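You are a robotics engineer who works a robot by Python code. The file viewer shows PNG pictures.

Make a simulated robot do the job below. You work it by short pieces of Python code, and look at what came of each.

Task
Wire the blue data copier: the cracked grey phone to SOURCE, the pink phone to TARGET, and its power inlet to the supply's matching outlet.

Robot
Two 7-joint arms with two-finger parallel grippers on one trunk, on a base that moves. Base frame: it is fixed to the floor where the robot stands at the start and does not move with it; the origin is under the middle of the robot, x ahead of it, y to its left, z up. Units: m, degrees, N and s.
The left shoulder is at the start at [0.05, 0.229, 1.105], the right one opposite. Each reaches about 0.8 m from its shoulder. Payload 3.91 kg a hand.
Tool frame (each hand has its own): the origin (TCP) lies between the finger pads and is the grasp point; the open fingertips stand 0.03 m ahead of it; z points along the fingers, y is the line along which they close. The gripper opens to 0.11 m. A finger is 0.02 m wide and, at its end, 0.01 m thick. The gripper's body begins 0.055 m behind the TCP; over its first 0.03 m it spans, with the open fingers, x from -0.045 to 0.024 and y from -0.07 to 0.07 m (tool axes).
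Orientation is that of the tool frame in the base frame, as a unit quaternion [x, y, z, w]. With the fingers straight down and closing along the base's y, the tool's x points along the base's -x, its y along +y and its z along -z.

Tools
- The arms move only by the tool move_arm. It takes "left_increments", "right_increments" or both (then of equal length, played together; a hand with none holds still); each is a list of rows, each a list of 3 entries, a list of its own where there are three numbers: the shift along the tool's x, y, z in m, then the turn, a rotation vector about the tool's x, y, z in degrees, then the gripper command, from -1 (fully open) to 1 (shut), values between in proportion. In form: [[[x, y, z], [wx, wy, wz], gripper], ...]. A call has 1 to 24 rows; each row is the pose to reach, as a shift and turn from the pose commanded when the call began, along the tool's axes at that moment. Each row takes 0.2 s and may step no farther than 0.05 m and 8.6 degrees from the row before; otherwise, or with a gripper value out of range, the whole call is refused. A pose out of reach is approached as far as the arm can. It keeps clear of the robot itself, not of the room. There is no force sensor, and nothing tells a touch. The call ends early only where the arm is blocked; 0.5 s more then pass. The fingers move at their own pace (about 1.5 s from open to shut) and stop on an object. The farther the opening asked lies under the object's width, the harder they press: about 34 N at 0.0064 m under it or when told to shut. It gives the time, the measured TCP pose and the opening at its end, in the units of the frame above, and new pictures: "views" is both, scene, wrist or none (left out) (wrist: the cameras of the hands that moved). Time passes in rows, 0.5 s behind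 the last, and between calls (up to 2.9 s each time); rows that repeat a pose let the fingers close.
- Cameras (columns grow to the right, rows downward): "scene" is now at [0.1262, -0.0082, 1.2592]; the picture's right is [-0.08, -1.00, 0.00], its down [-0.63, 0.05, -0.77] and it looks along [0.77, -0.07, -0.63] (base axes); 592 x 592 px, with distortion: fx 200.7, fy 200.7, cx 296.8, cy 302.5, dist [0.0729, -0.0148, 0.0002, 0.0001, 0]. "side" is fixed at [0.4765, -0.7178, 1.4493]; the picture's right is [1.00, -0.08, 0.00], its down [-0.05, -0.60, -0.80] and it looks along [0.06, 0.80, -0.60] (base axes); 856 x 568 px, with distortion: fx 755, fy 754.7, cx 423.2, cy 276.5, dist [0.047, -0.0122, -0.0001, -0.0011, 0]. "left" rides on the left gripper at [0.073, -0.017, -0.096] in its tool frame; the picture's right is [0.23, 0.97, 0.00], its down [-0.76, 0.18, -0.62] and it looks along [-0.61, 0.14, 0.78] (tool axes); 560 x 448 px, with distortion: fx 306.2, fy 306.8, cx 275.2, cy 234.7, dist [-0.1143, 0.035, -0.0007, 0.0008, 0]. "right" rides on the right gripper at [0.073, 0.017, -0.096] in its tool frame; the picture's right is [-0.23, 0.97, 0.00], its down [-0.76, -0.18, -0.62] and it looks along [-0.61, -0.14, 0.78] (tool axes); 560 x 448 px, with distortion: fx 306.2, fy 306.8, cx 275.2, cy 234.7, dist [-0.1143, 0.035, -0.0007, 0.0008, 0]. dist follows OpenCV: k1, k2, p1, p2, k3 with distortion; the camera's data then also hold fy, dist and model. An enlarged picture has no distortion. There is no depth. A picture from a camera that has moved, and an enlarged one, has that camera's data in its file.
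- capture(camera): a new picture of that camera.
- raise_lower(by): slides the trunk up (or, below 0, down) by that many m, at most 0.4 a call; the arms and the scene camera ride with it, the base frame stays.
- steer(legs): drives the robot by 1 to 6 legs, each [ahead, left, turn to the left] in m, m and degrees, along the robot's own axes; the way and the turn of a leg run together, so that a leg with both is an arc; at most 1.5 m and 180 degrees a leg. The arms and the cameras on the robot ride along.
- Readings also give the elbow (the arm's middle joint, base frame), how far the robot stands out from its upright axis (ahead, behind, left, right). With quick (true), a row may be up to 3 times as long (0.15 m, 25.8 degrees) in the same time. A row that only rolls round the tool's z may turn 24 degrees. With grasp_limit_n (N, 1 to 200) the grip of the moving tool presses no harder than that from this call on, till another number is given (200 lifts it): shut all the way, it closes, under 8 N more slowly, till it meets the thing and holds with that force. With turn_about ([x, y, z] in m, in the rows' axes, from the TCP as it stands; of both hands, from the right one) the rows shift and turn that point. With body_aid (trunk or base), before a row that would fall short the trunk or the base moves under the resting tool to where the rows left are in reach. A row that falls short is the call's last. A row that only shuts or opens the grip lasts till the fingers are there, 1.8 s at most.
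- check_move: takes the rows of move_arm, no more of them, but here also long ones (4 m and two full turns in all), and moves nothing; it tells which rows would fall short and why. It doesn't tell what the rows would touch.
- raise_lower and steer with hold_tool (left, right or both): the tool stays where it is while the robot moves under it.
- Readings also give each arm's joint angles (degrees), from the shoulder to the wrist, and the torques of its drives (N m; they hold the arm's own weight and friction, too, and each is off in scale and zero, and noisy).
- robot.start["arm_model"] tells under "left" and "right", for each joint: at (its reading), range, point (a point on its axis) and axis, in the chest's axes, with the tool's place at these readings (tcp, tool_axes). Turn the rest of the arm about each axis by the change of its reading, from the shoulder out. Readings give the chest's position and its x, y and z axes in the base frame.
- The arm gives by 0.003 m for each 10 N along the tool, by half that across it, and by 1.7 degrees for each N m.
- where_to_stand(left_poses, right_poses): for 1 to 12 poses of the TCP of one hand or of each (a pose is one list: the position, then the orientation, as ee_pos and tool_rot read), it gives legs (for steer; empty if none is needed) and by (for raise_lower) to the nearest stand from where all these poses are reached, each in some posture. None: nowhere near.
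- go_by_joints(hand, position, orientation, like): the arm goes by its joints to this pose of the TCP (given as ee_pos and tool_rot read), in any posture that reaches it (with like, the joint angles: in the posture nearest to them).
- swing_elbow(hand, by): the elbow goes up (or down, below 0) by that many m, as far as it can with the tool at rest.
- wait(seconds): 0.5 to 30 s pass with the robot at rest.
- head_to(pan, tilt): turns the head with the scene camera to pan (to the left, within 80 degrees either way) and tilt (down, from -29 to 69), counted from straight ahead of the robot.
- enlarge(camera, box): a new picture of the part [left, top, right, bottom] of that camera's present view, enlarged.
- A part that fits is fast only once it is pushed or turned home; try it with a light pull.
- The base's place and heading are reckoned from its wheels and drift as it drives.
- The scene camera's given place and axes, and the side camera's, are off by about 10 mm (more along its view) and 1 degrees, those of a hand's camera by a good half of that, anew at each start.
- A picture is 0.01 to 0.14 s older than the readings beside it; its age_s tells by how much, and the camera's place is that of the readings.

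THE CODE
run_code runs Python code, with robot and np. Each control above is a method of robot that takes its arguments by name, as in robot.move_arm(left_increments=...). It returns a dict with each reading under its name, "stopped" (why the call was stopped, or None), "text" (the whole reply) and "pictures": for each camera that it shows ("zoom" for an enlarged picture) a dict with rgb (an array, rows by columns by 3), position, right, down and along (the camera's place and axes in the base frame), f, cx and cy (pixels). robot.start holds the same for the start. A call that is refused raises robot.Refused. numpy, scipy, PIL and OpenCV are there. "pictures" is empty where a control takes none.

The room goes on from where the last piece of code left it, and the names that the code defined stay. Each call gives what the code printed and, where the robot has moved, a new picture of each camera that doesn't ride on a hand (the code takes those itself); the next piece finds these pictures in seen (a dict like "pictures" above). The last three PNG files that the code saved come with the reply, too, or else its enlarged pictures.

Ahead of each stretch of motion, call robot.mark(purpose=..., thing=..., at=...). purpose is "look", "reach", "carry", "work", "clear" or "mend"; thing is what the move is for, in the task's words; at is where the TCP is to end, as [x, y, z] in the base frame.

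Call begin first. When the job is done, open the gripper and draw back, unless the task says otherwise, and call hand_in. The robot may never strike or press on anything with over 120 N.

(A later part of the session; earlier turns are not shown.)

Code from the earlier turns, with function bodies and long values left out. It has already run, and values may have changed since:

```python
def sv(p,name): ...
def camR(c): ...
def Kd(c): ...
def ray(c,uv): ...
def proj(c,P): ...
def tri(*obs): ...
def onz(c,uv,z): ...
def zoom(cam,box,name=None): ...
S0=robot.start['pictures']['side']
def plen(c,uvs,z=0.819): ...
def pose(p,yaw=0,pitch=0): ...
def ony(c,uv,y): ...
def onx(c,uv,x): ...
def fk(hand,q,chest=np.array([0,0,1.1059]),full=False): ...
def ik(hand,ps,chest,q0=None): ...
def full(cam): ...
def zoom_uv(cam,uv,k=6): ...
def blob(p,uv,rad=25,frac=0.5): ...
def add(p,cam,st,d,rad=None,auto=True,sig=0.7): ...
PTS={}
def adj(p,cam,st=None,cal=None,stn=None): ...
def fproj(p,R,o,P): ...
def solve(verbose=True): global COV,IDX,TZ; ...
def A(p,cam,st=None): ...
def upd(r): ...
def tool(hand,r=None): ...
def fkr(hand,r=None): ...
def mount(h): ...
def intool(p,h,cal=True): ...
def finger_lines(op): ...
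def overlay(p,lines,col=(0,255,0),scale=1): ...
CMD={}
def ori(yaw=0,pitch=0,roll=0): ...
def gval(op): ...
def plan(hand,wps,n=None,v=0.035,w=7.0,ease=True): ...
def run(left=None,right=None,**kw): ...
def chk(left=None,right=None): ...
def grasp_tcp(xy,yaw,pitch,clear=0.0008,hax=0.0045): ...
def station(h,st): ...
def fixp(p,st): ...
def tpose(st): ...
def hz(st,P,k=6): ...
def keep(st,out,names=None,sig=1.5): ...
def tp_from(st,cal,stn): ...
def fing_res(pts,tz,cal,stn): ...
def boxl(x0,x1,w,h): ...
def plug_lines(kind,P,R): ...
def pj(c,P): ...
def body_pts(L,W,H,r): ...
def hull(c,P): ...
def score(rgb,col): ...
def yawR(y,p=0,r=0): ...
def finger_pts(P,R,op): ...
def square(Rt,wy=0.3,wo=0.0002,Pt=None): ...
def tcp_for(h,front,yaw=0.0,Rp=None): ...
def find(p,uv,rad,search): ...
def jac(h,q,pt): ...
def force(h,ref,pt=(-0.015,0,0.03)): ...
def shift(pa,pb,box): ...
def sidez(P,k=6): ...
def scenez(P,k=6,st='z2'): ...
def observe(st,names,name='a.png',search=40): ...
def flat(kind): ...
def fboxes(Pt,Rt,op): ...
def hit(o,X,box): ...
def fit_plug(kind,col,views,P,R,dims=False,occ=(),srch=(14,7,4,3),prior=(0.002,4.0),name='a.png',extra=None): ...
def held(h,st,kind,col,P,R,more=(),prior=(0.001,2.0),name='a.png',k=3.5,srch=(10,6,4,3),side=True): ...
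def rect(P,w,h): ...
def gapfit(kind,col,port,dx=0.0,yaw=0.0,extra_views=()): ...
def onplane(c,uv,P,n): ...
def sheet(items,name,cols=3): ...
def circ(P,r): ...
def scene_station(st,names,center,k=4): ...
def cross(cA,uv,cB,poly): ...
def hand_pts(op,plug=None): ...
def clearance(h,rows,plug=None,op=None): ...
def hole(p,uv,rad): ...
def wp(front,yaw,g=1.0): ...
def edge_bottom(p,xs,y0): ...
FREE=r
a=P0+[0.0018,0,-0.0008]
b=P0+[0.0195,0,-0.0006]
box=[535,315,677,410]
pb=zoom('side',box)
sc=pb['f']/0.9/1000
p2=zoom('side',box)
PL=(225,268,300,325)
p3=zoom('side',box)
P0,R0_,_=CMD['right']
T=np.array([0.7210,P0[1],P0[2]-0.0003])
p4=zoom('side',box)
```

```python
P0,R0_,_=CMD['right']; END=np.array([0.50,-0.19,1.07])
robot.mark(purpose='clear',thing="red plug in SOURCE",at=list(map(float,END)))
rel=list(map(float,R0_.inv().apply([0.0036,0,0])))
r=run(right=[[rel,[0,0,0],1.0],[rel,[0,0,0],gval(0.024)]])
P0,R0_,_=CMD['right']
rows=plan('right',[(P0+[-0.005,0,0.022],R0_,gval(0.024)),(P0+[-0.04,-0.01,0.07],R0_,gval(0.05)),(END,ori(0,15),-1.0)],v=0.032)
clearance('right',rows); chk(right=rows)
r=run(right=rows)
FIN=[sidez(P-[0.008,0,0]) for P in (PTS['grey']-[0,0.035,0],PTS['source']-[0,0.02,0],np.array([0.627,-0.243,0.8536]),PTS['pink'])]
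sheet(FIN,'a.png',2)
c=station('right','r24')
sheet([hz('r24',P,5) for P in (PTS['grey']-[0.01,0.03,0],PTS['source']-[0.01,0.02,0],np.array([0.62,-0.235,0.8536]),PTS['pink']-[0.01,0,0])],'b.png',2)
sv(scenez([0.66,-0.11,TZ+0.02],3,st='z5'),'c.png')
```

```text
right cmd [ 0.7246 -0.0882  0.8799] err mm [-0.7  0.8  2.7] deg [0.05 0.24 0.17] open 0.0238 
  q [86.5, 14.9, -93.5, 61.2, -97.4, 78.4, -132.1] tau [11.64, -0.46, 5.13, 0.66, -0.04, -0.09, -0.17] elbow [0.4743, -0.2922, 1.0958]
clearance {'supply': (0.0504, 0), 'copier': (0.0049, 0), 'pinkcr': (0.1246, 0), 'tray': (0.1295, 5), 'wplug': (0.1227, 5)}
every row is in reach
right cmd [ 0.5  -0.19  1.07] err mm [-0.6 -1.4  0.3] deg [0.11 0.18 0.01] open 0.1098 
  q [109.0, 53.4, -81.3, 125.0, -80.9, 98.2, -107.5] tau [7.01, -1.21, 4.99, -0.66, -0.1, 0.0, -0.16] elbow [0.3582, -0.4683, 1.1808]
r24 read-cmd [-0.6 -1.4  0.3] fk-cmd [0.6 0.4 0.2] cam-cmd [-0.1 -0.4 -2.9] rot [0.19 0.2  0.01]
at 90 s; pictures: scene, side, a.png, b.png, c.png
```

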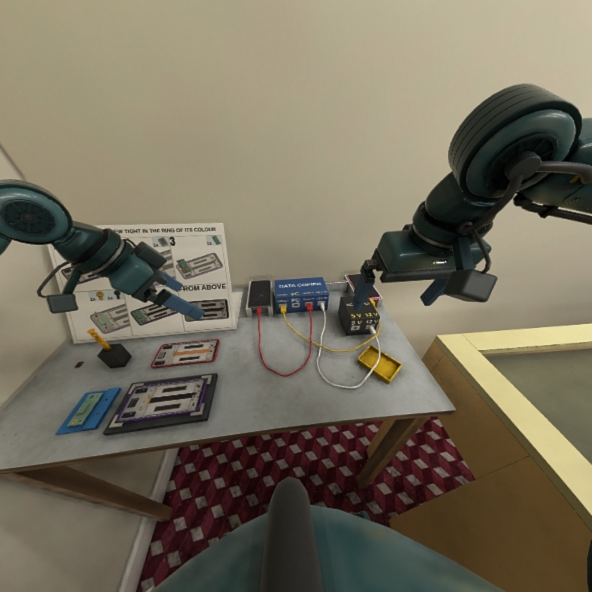

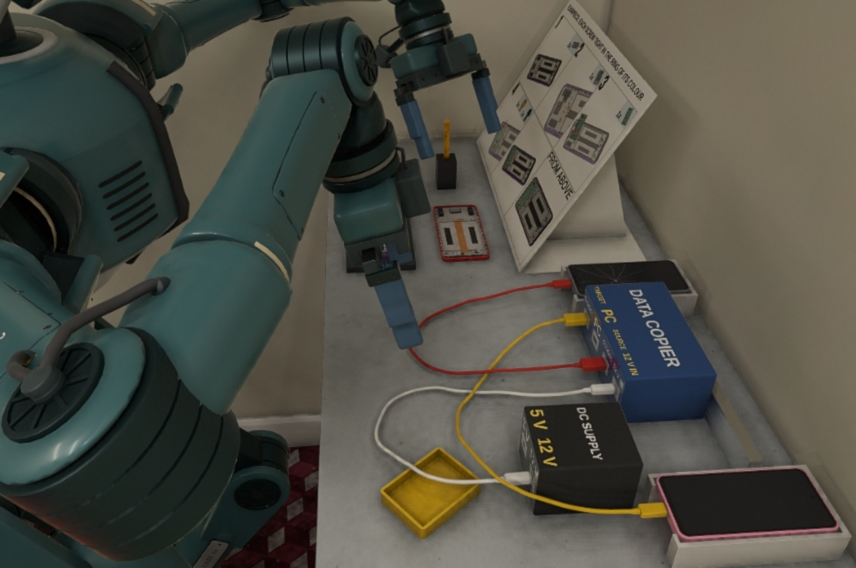

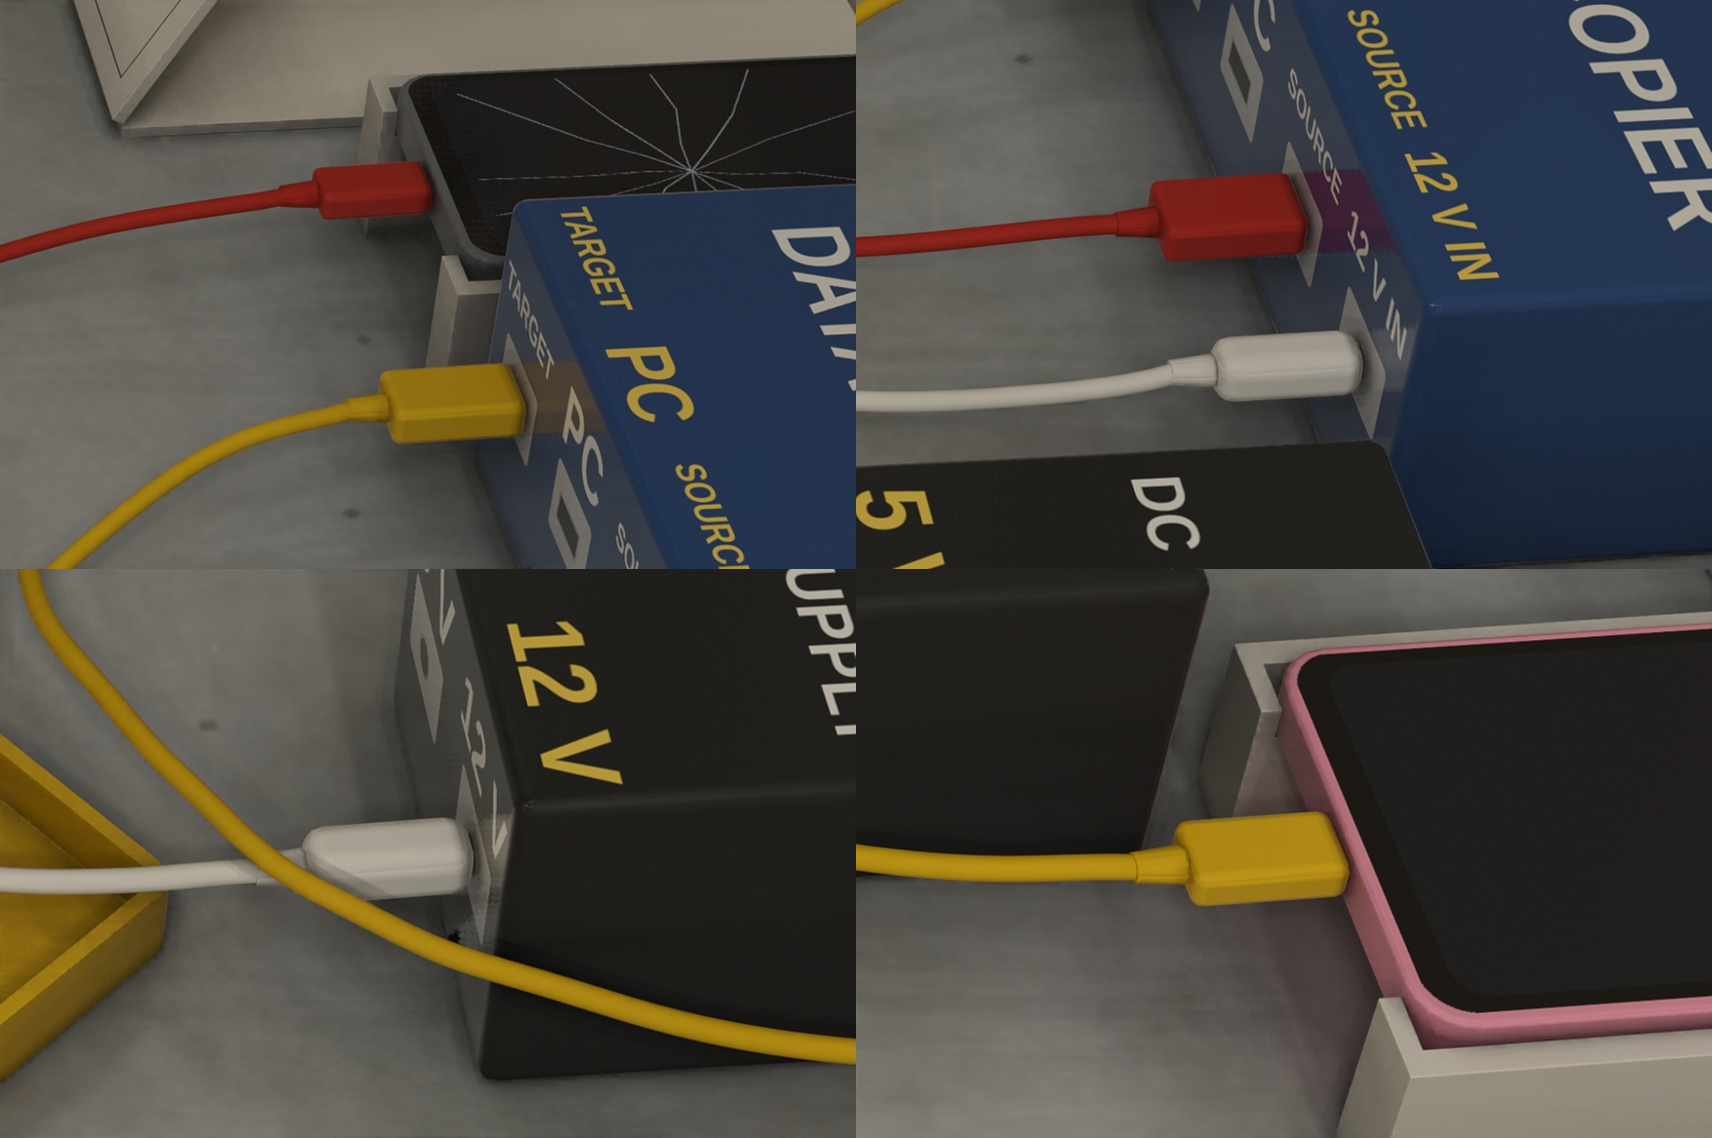

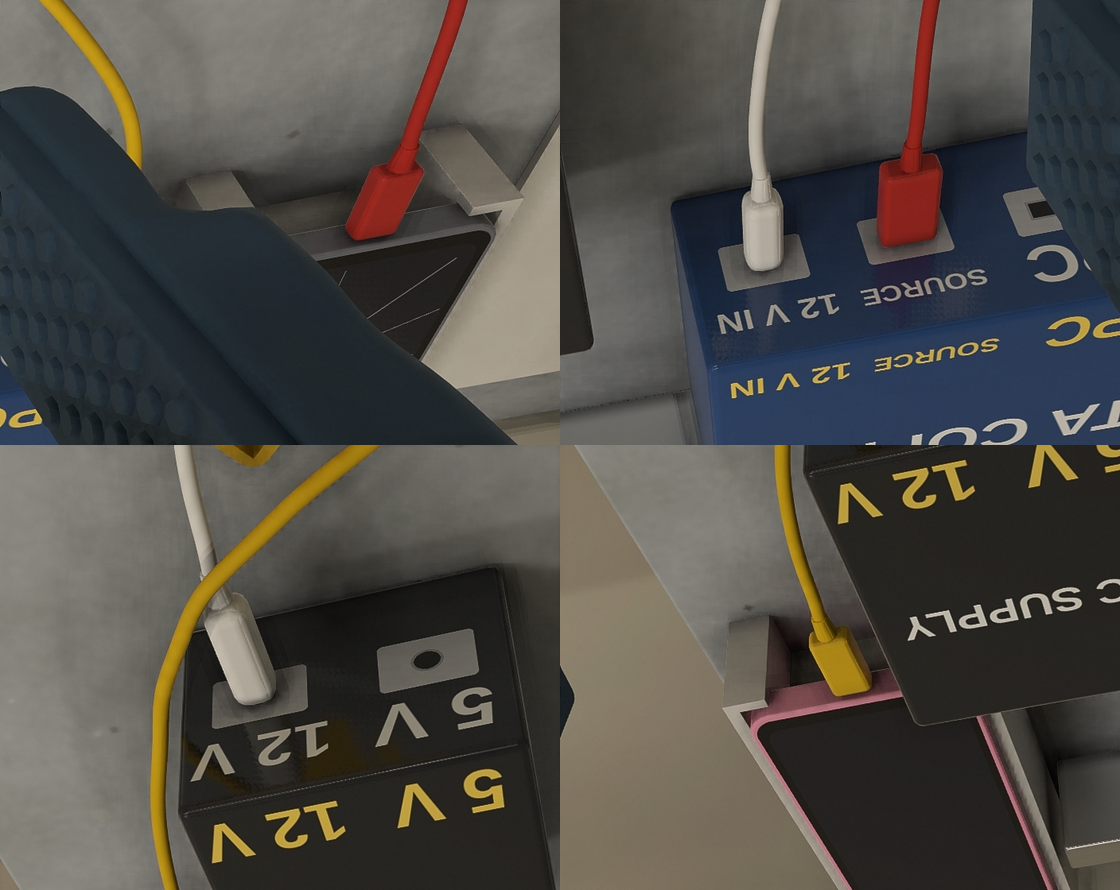

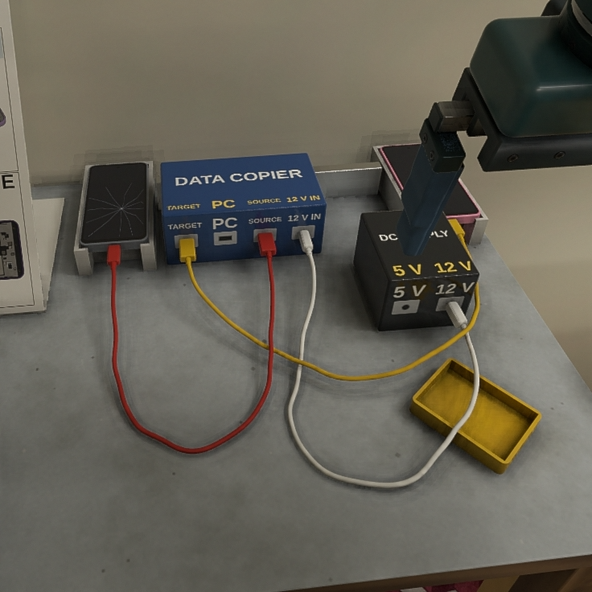

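```python
o=observe('r24',['s5','s7','s8','s3'],name=None,search=12); keep('r24',o,[k for k in o if k in('s5','s7','s8')],sig=1.5); solve(False)
vS=FIN[2]; vW=adj(hz('r24',np.array([0.62,-0.225,0.8536]),5),'right','r24')
u5s,_=hole(vS,(424,87),18); u5w,_=hole(vW,proj(vW,[0.627,-0.201,0.8536]),26)
S5n,e=tri((vS,u5s),(vW,u5w)); print('5V now',S5n,e)
Pq,Rq,_=fit_plug('B','white',[vS,vW],[0.6262,-0.243,0.8536],yawR(0),name='a.png',prior=(0.002,3))
yaw=-1.4; n=np.array([np.cos(np.radians(yaw)),np.sin(np.radians(yaw)),0])
print('supply plug: front past face mm',(Pq-S5n)@n*1000)
cen=S5n+yawR(yaw)@[0.05,-0.021,0]; cen0=PTS['sup5']+[0.05,-0.021,0]; print('supply shift',cen-cen0,np.linalg.norm((cen-cen0)[:2]))
v=FIN[1]; upc,_=hole(v,(386,73),34); PCn=onz(v,upc,PTS['pc'][2]); print('pc now',PCn,PTS['pc'])
HELD=False
for kind,col,nm in(('B','white','vin'),('A','red','source'),('A','yellow','target')):
    print(nm,gapfit(kind,col,PTS[nm])-(PCn[0]-PTS['pc'][0])*1000)
robot.wait(seconds=3)
F2=[sidez(P-[0.008,0,0]) for P in (PTS['grey']-[0,0.035,0],PTS['source']-[0,0.02,0],np.array([0.627,-0.243,0.8536]),PTS['pink'])]
for a_,b_,bx in zip([FIN[0],FIN[0],FIN[1],FIN[1],FIN[2],FIN[3]],[F2[0],F2[0],F2[1],F2[1],F2[2],F2[3]],[(300,150,440,230),(370,355,535,450),(285,165,455,270),(350,322,515,410),(380,240,480,330),(310,235,500,345)]):
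    print(np.round(shift(a_,b_,bx)[0],2),end=' ')
S9=full('side'); print('tray',shift(S0,S9,(385,495,450,540))[0],'poster',shift(S0,S9,(520,60,640,200))[0])
```

```text
s5 pred-found mm [0.97 0.98] 118
s7 pred-found mm [0.8  0.75] 52
s8 pred-found mm [-0.28 -3.09] 391
s3 pred-found mm [-2.5   1.05] 856
5V now [ 0.6263 -0.201   0.8535] [0.00020757727029315303, 0.00020757727029328577]
front [ 0.6251 -0.2424  0.8541] yaw,nose-down,roll [ 3.63 -1.18  0.08] dims [0.028  0.0105 0.0105 0.0037] sd [0.14 0.11 0.2 ] [2.54 0.65 0.35] med px 0.77 [93, 90]
supply plug: front past face mm -0.17071751087373452
supply shift [0.0073 0.0434 0.0001] 0.04400510193097138
pc now [ 0.7433 -0.0459  0.8535] [ 0.7429 -0.0464  0.8535]
front [ 0.7432 -0.129   0.8536] yaw,nose-down,roll [-0.2   0.57  0.01] dims [0.028  0.0105 0.0105 0.0037] sd [0.16 0.21 0.22] [0.7  0.65 0.63] med px 0.33 [123]
vin -0.52023039454127
front [ 0.7427 -0.0881  0.8537] yaw,nose-down,roll [-0.   -0.01 -3.05] dims [0.027  0.0155 0.009  0.0015] sd [0.15 0.32 0.29] [1.29 0.44 0.51] med px 0.31 [153]
source -0.9502303945412699
front [ 0.7432 -0.0053  0.8534] yaw,nose-down,roll [ 0.13  0.11 -0.79] dims [0.027  0.0155 0.009  0.0015] sd [0.14 0.29 0.25] [1.07 0.41 0.43] med px 0.5 [142]
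target -0.38023039454126994
[0. 0.] [ 0. -0.] [0.01 0.01] [ 0. -0.] [-0.  0.] [ 0. -0.] tray [-0.0449  0.0493] poster [0.0246 0.0222]
at 93 s; pictures: scene, side, a.png
```

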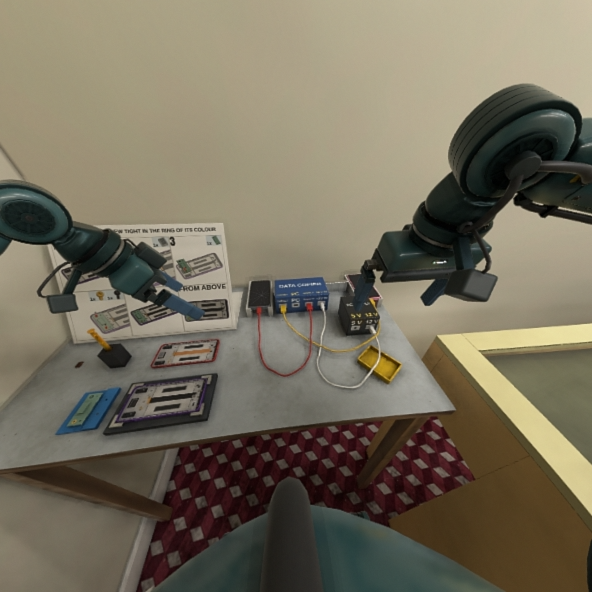

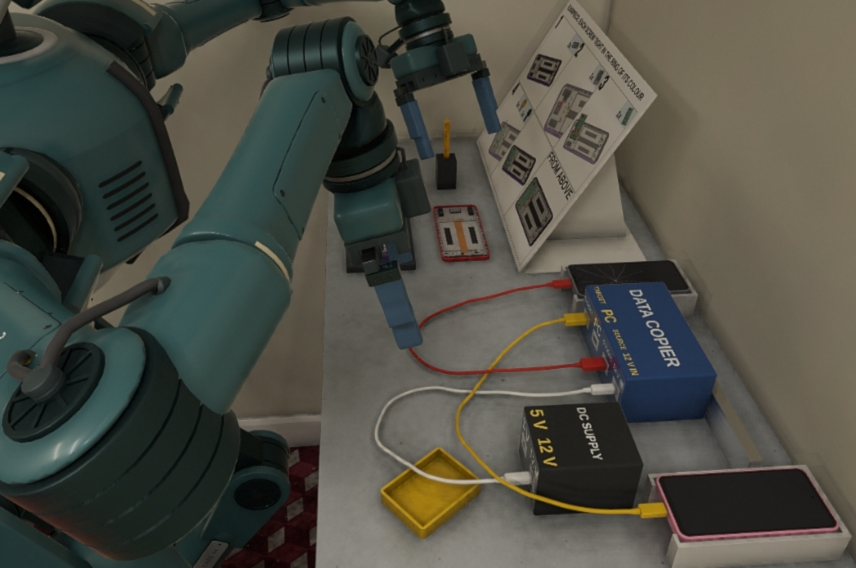

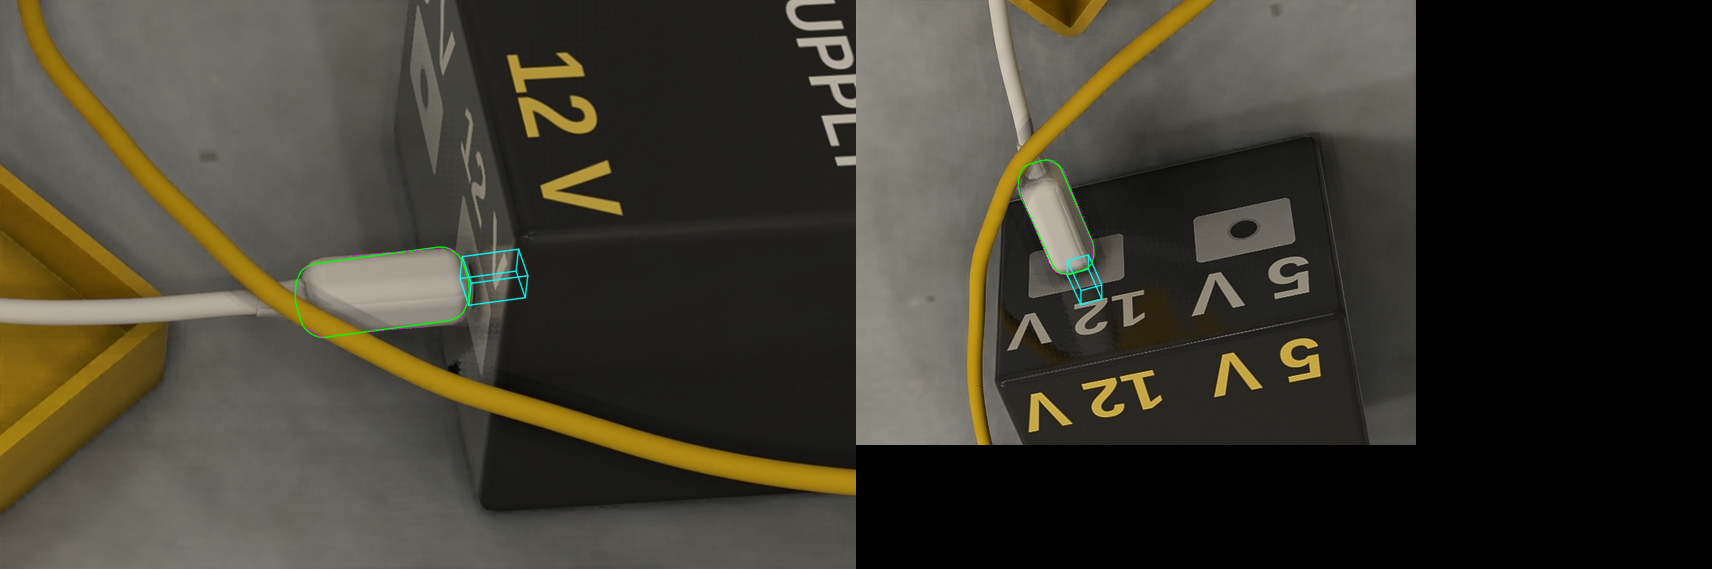

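```python
from PIL import Image
r = robot.capture(camera="side")
Image.fromarray(r["pictures"]["side"]["rgb"]).save("final_side.png")
r2 = robot.capture(camera="scene")
Image.fromarray(r2["pictures"]["scene"]["rgb"]).save("final_scene.png")
print(r["text"][:1500])
```

```text
taken
at 93 s; pictures: final_side.png, final_scene.png
```

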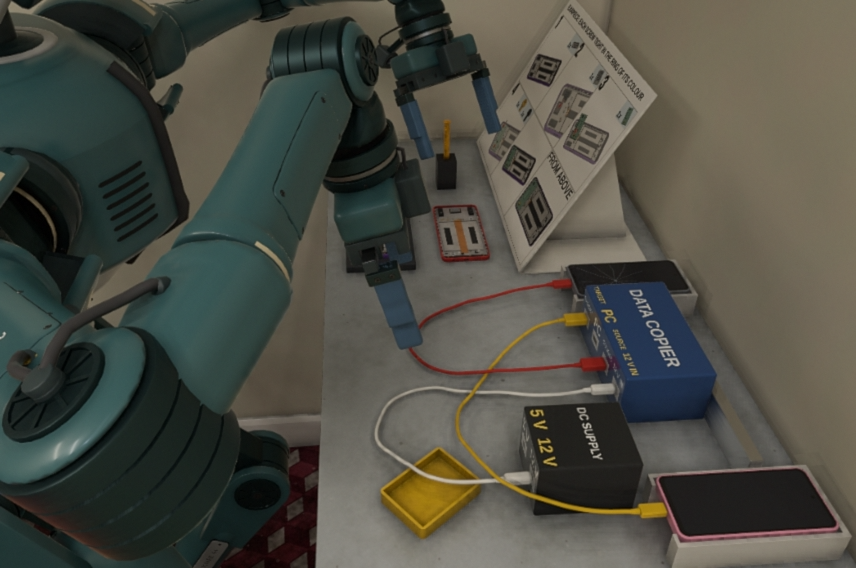

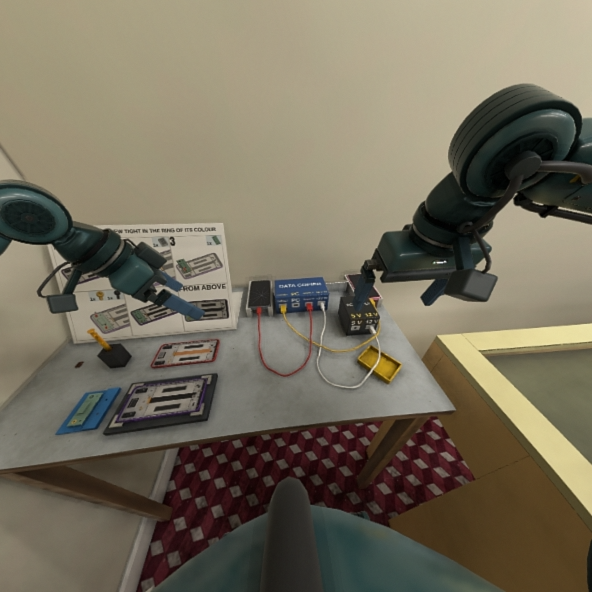

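Request:
hand_in()

```text
Handed in.
```

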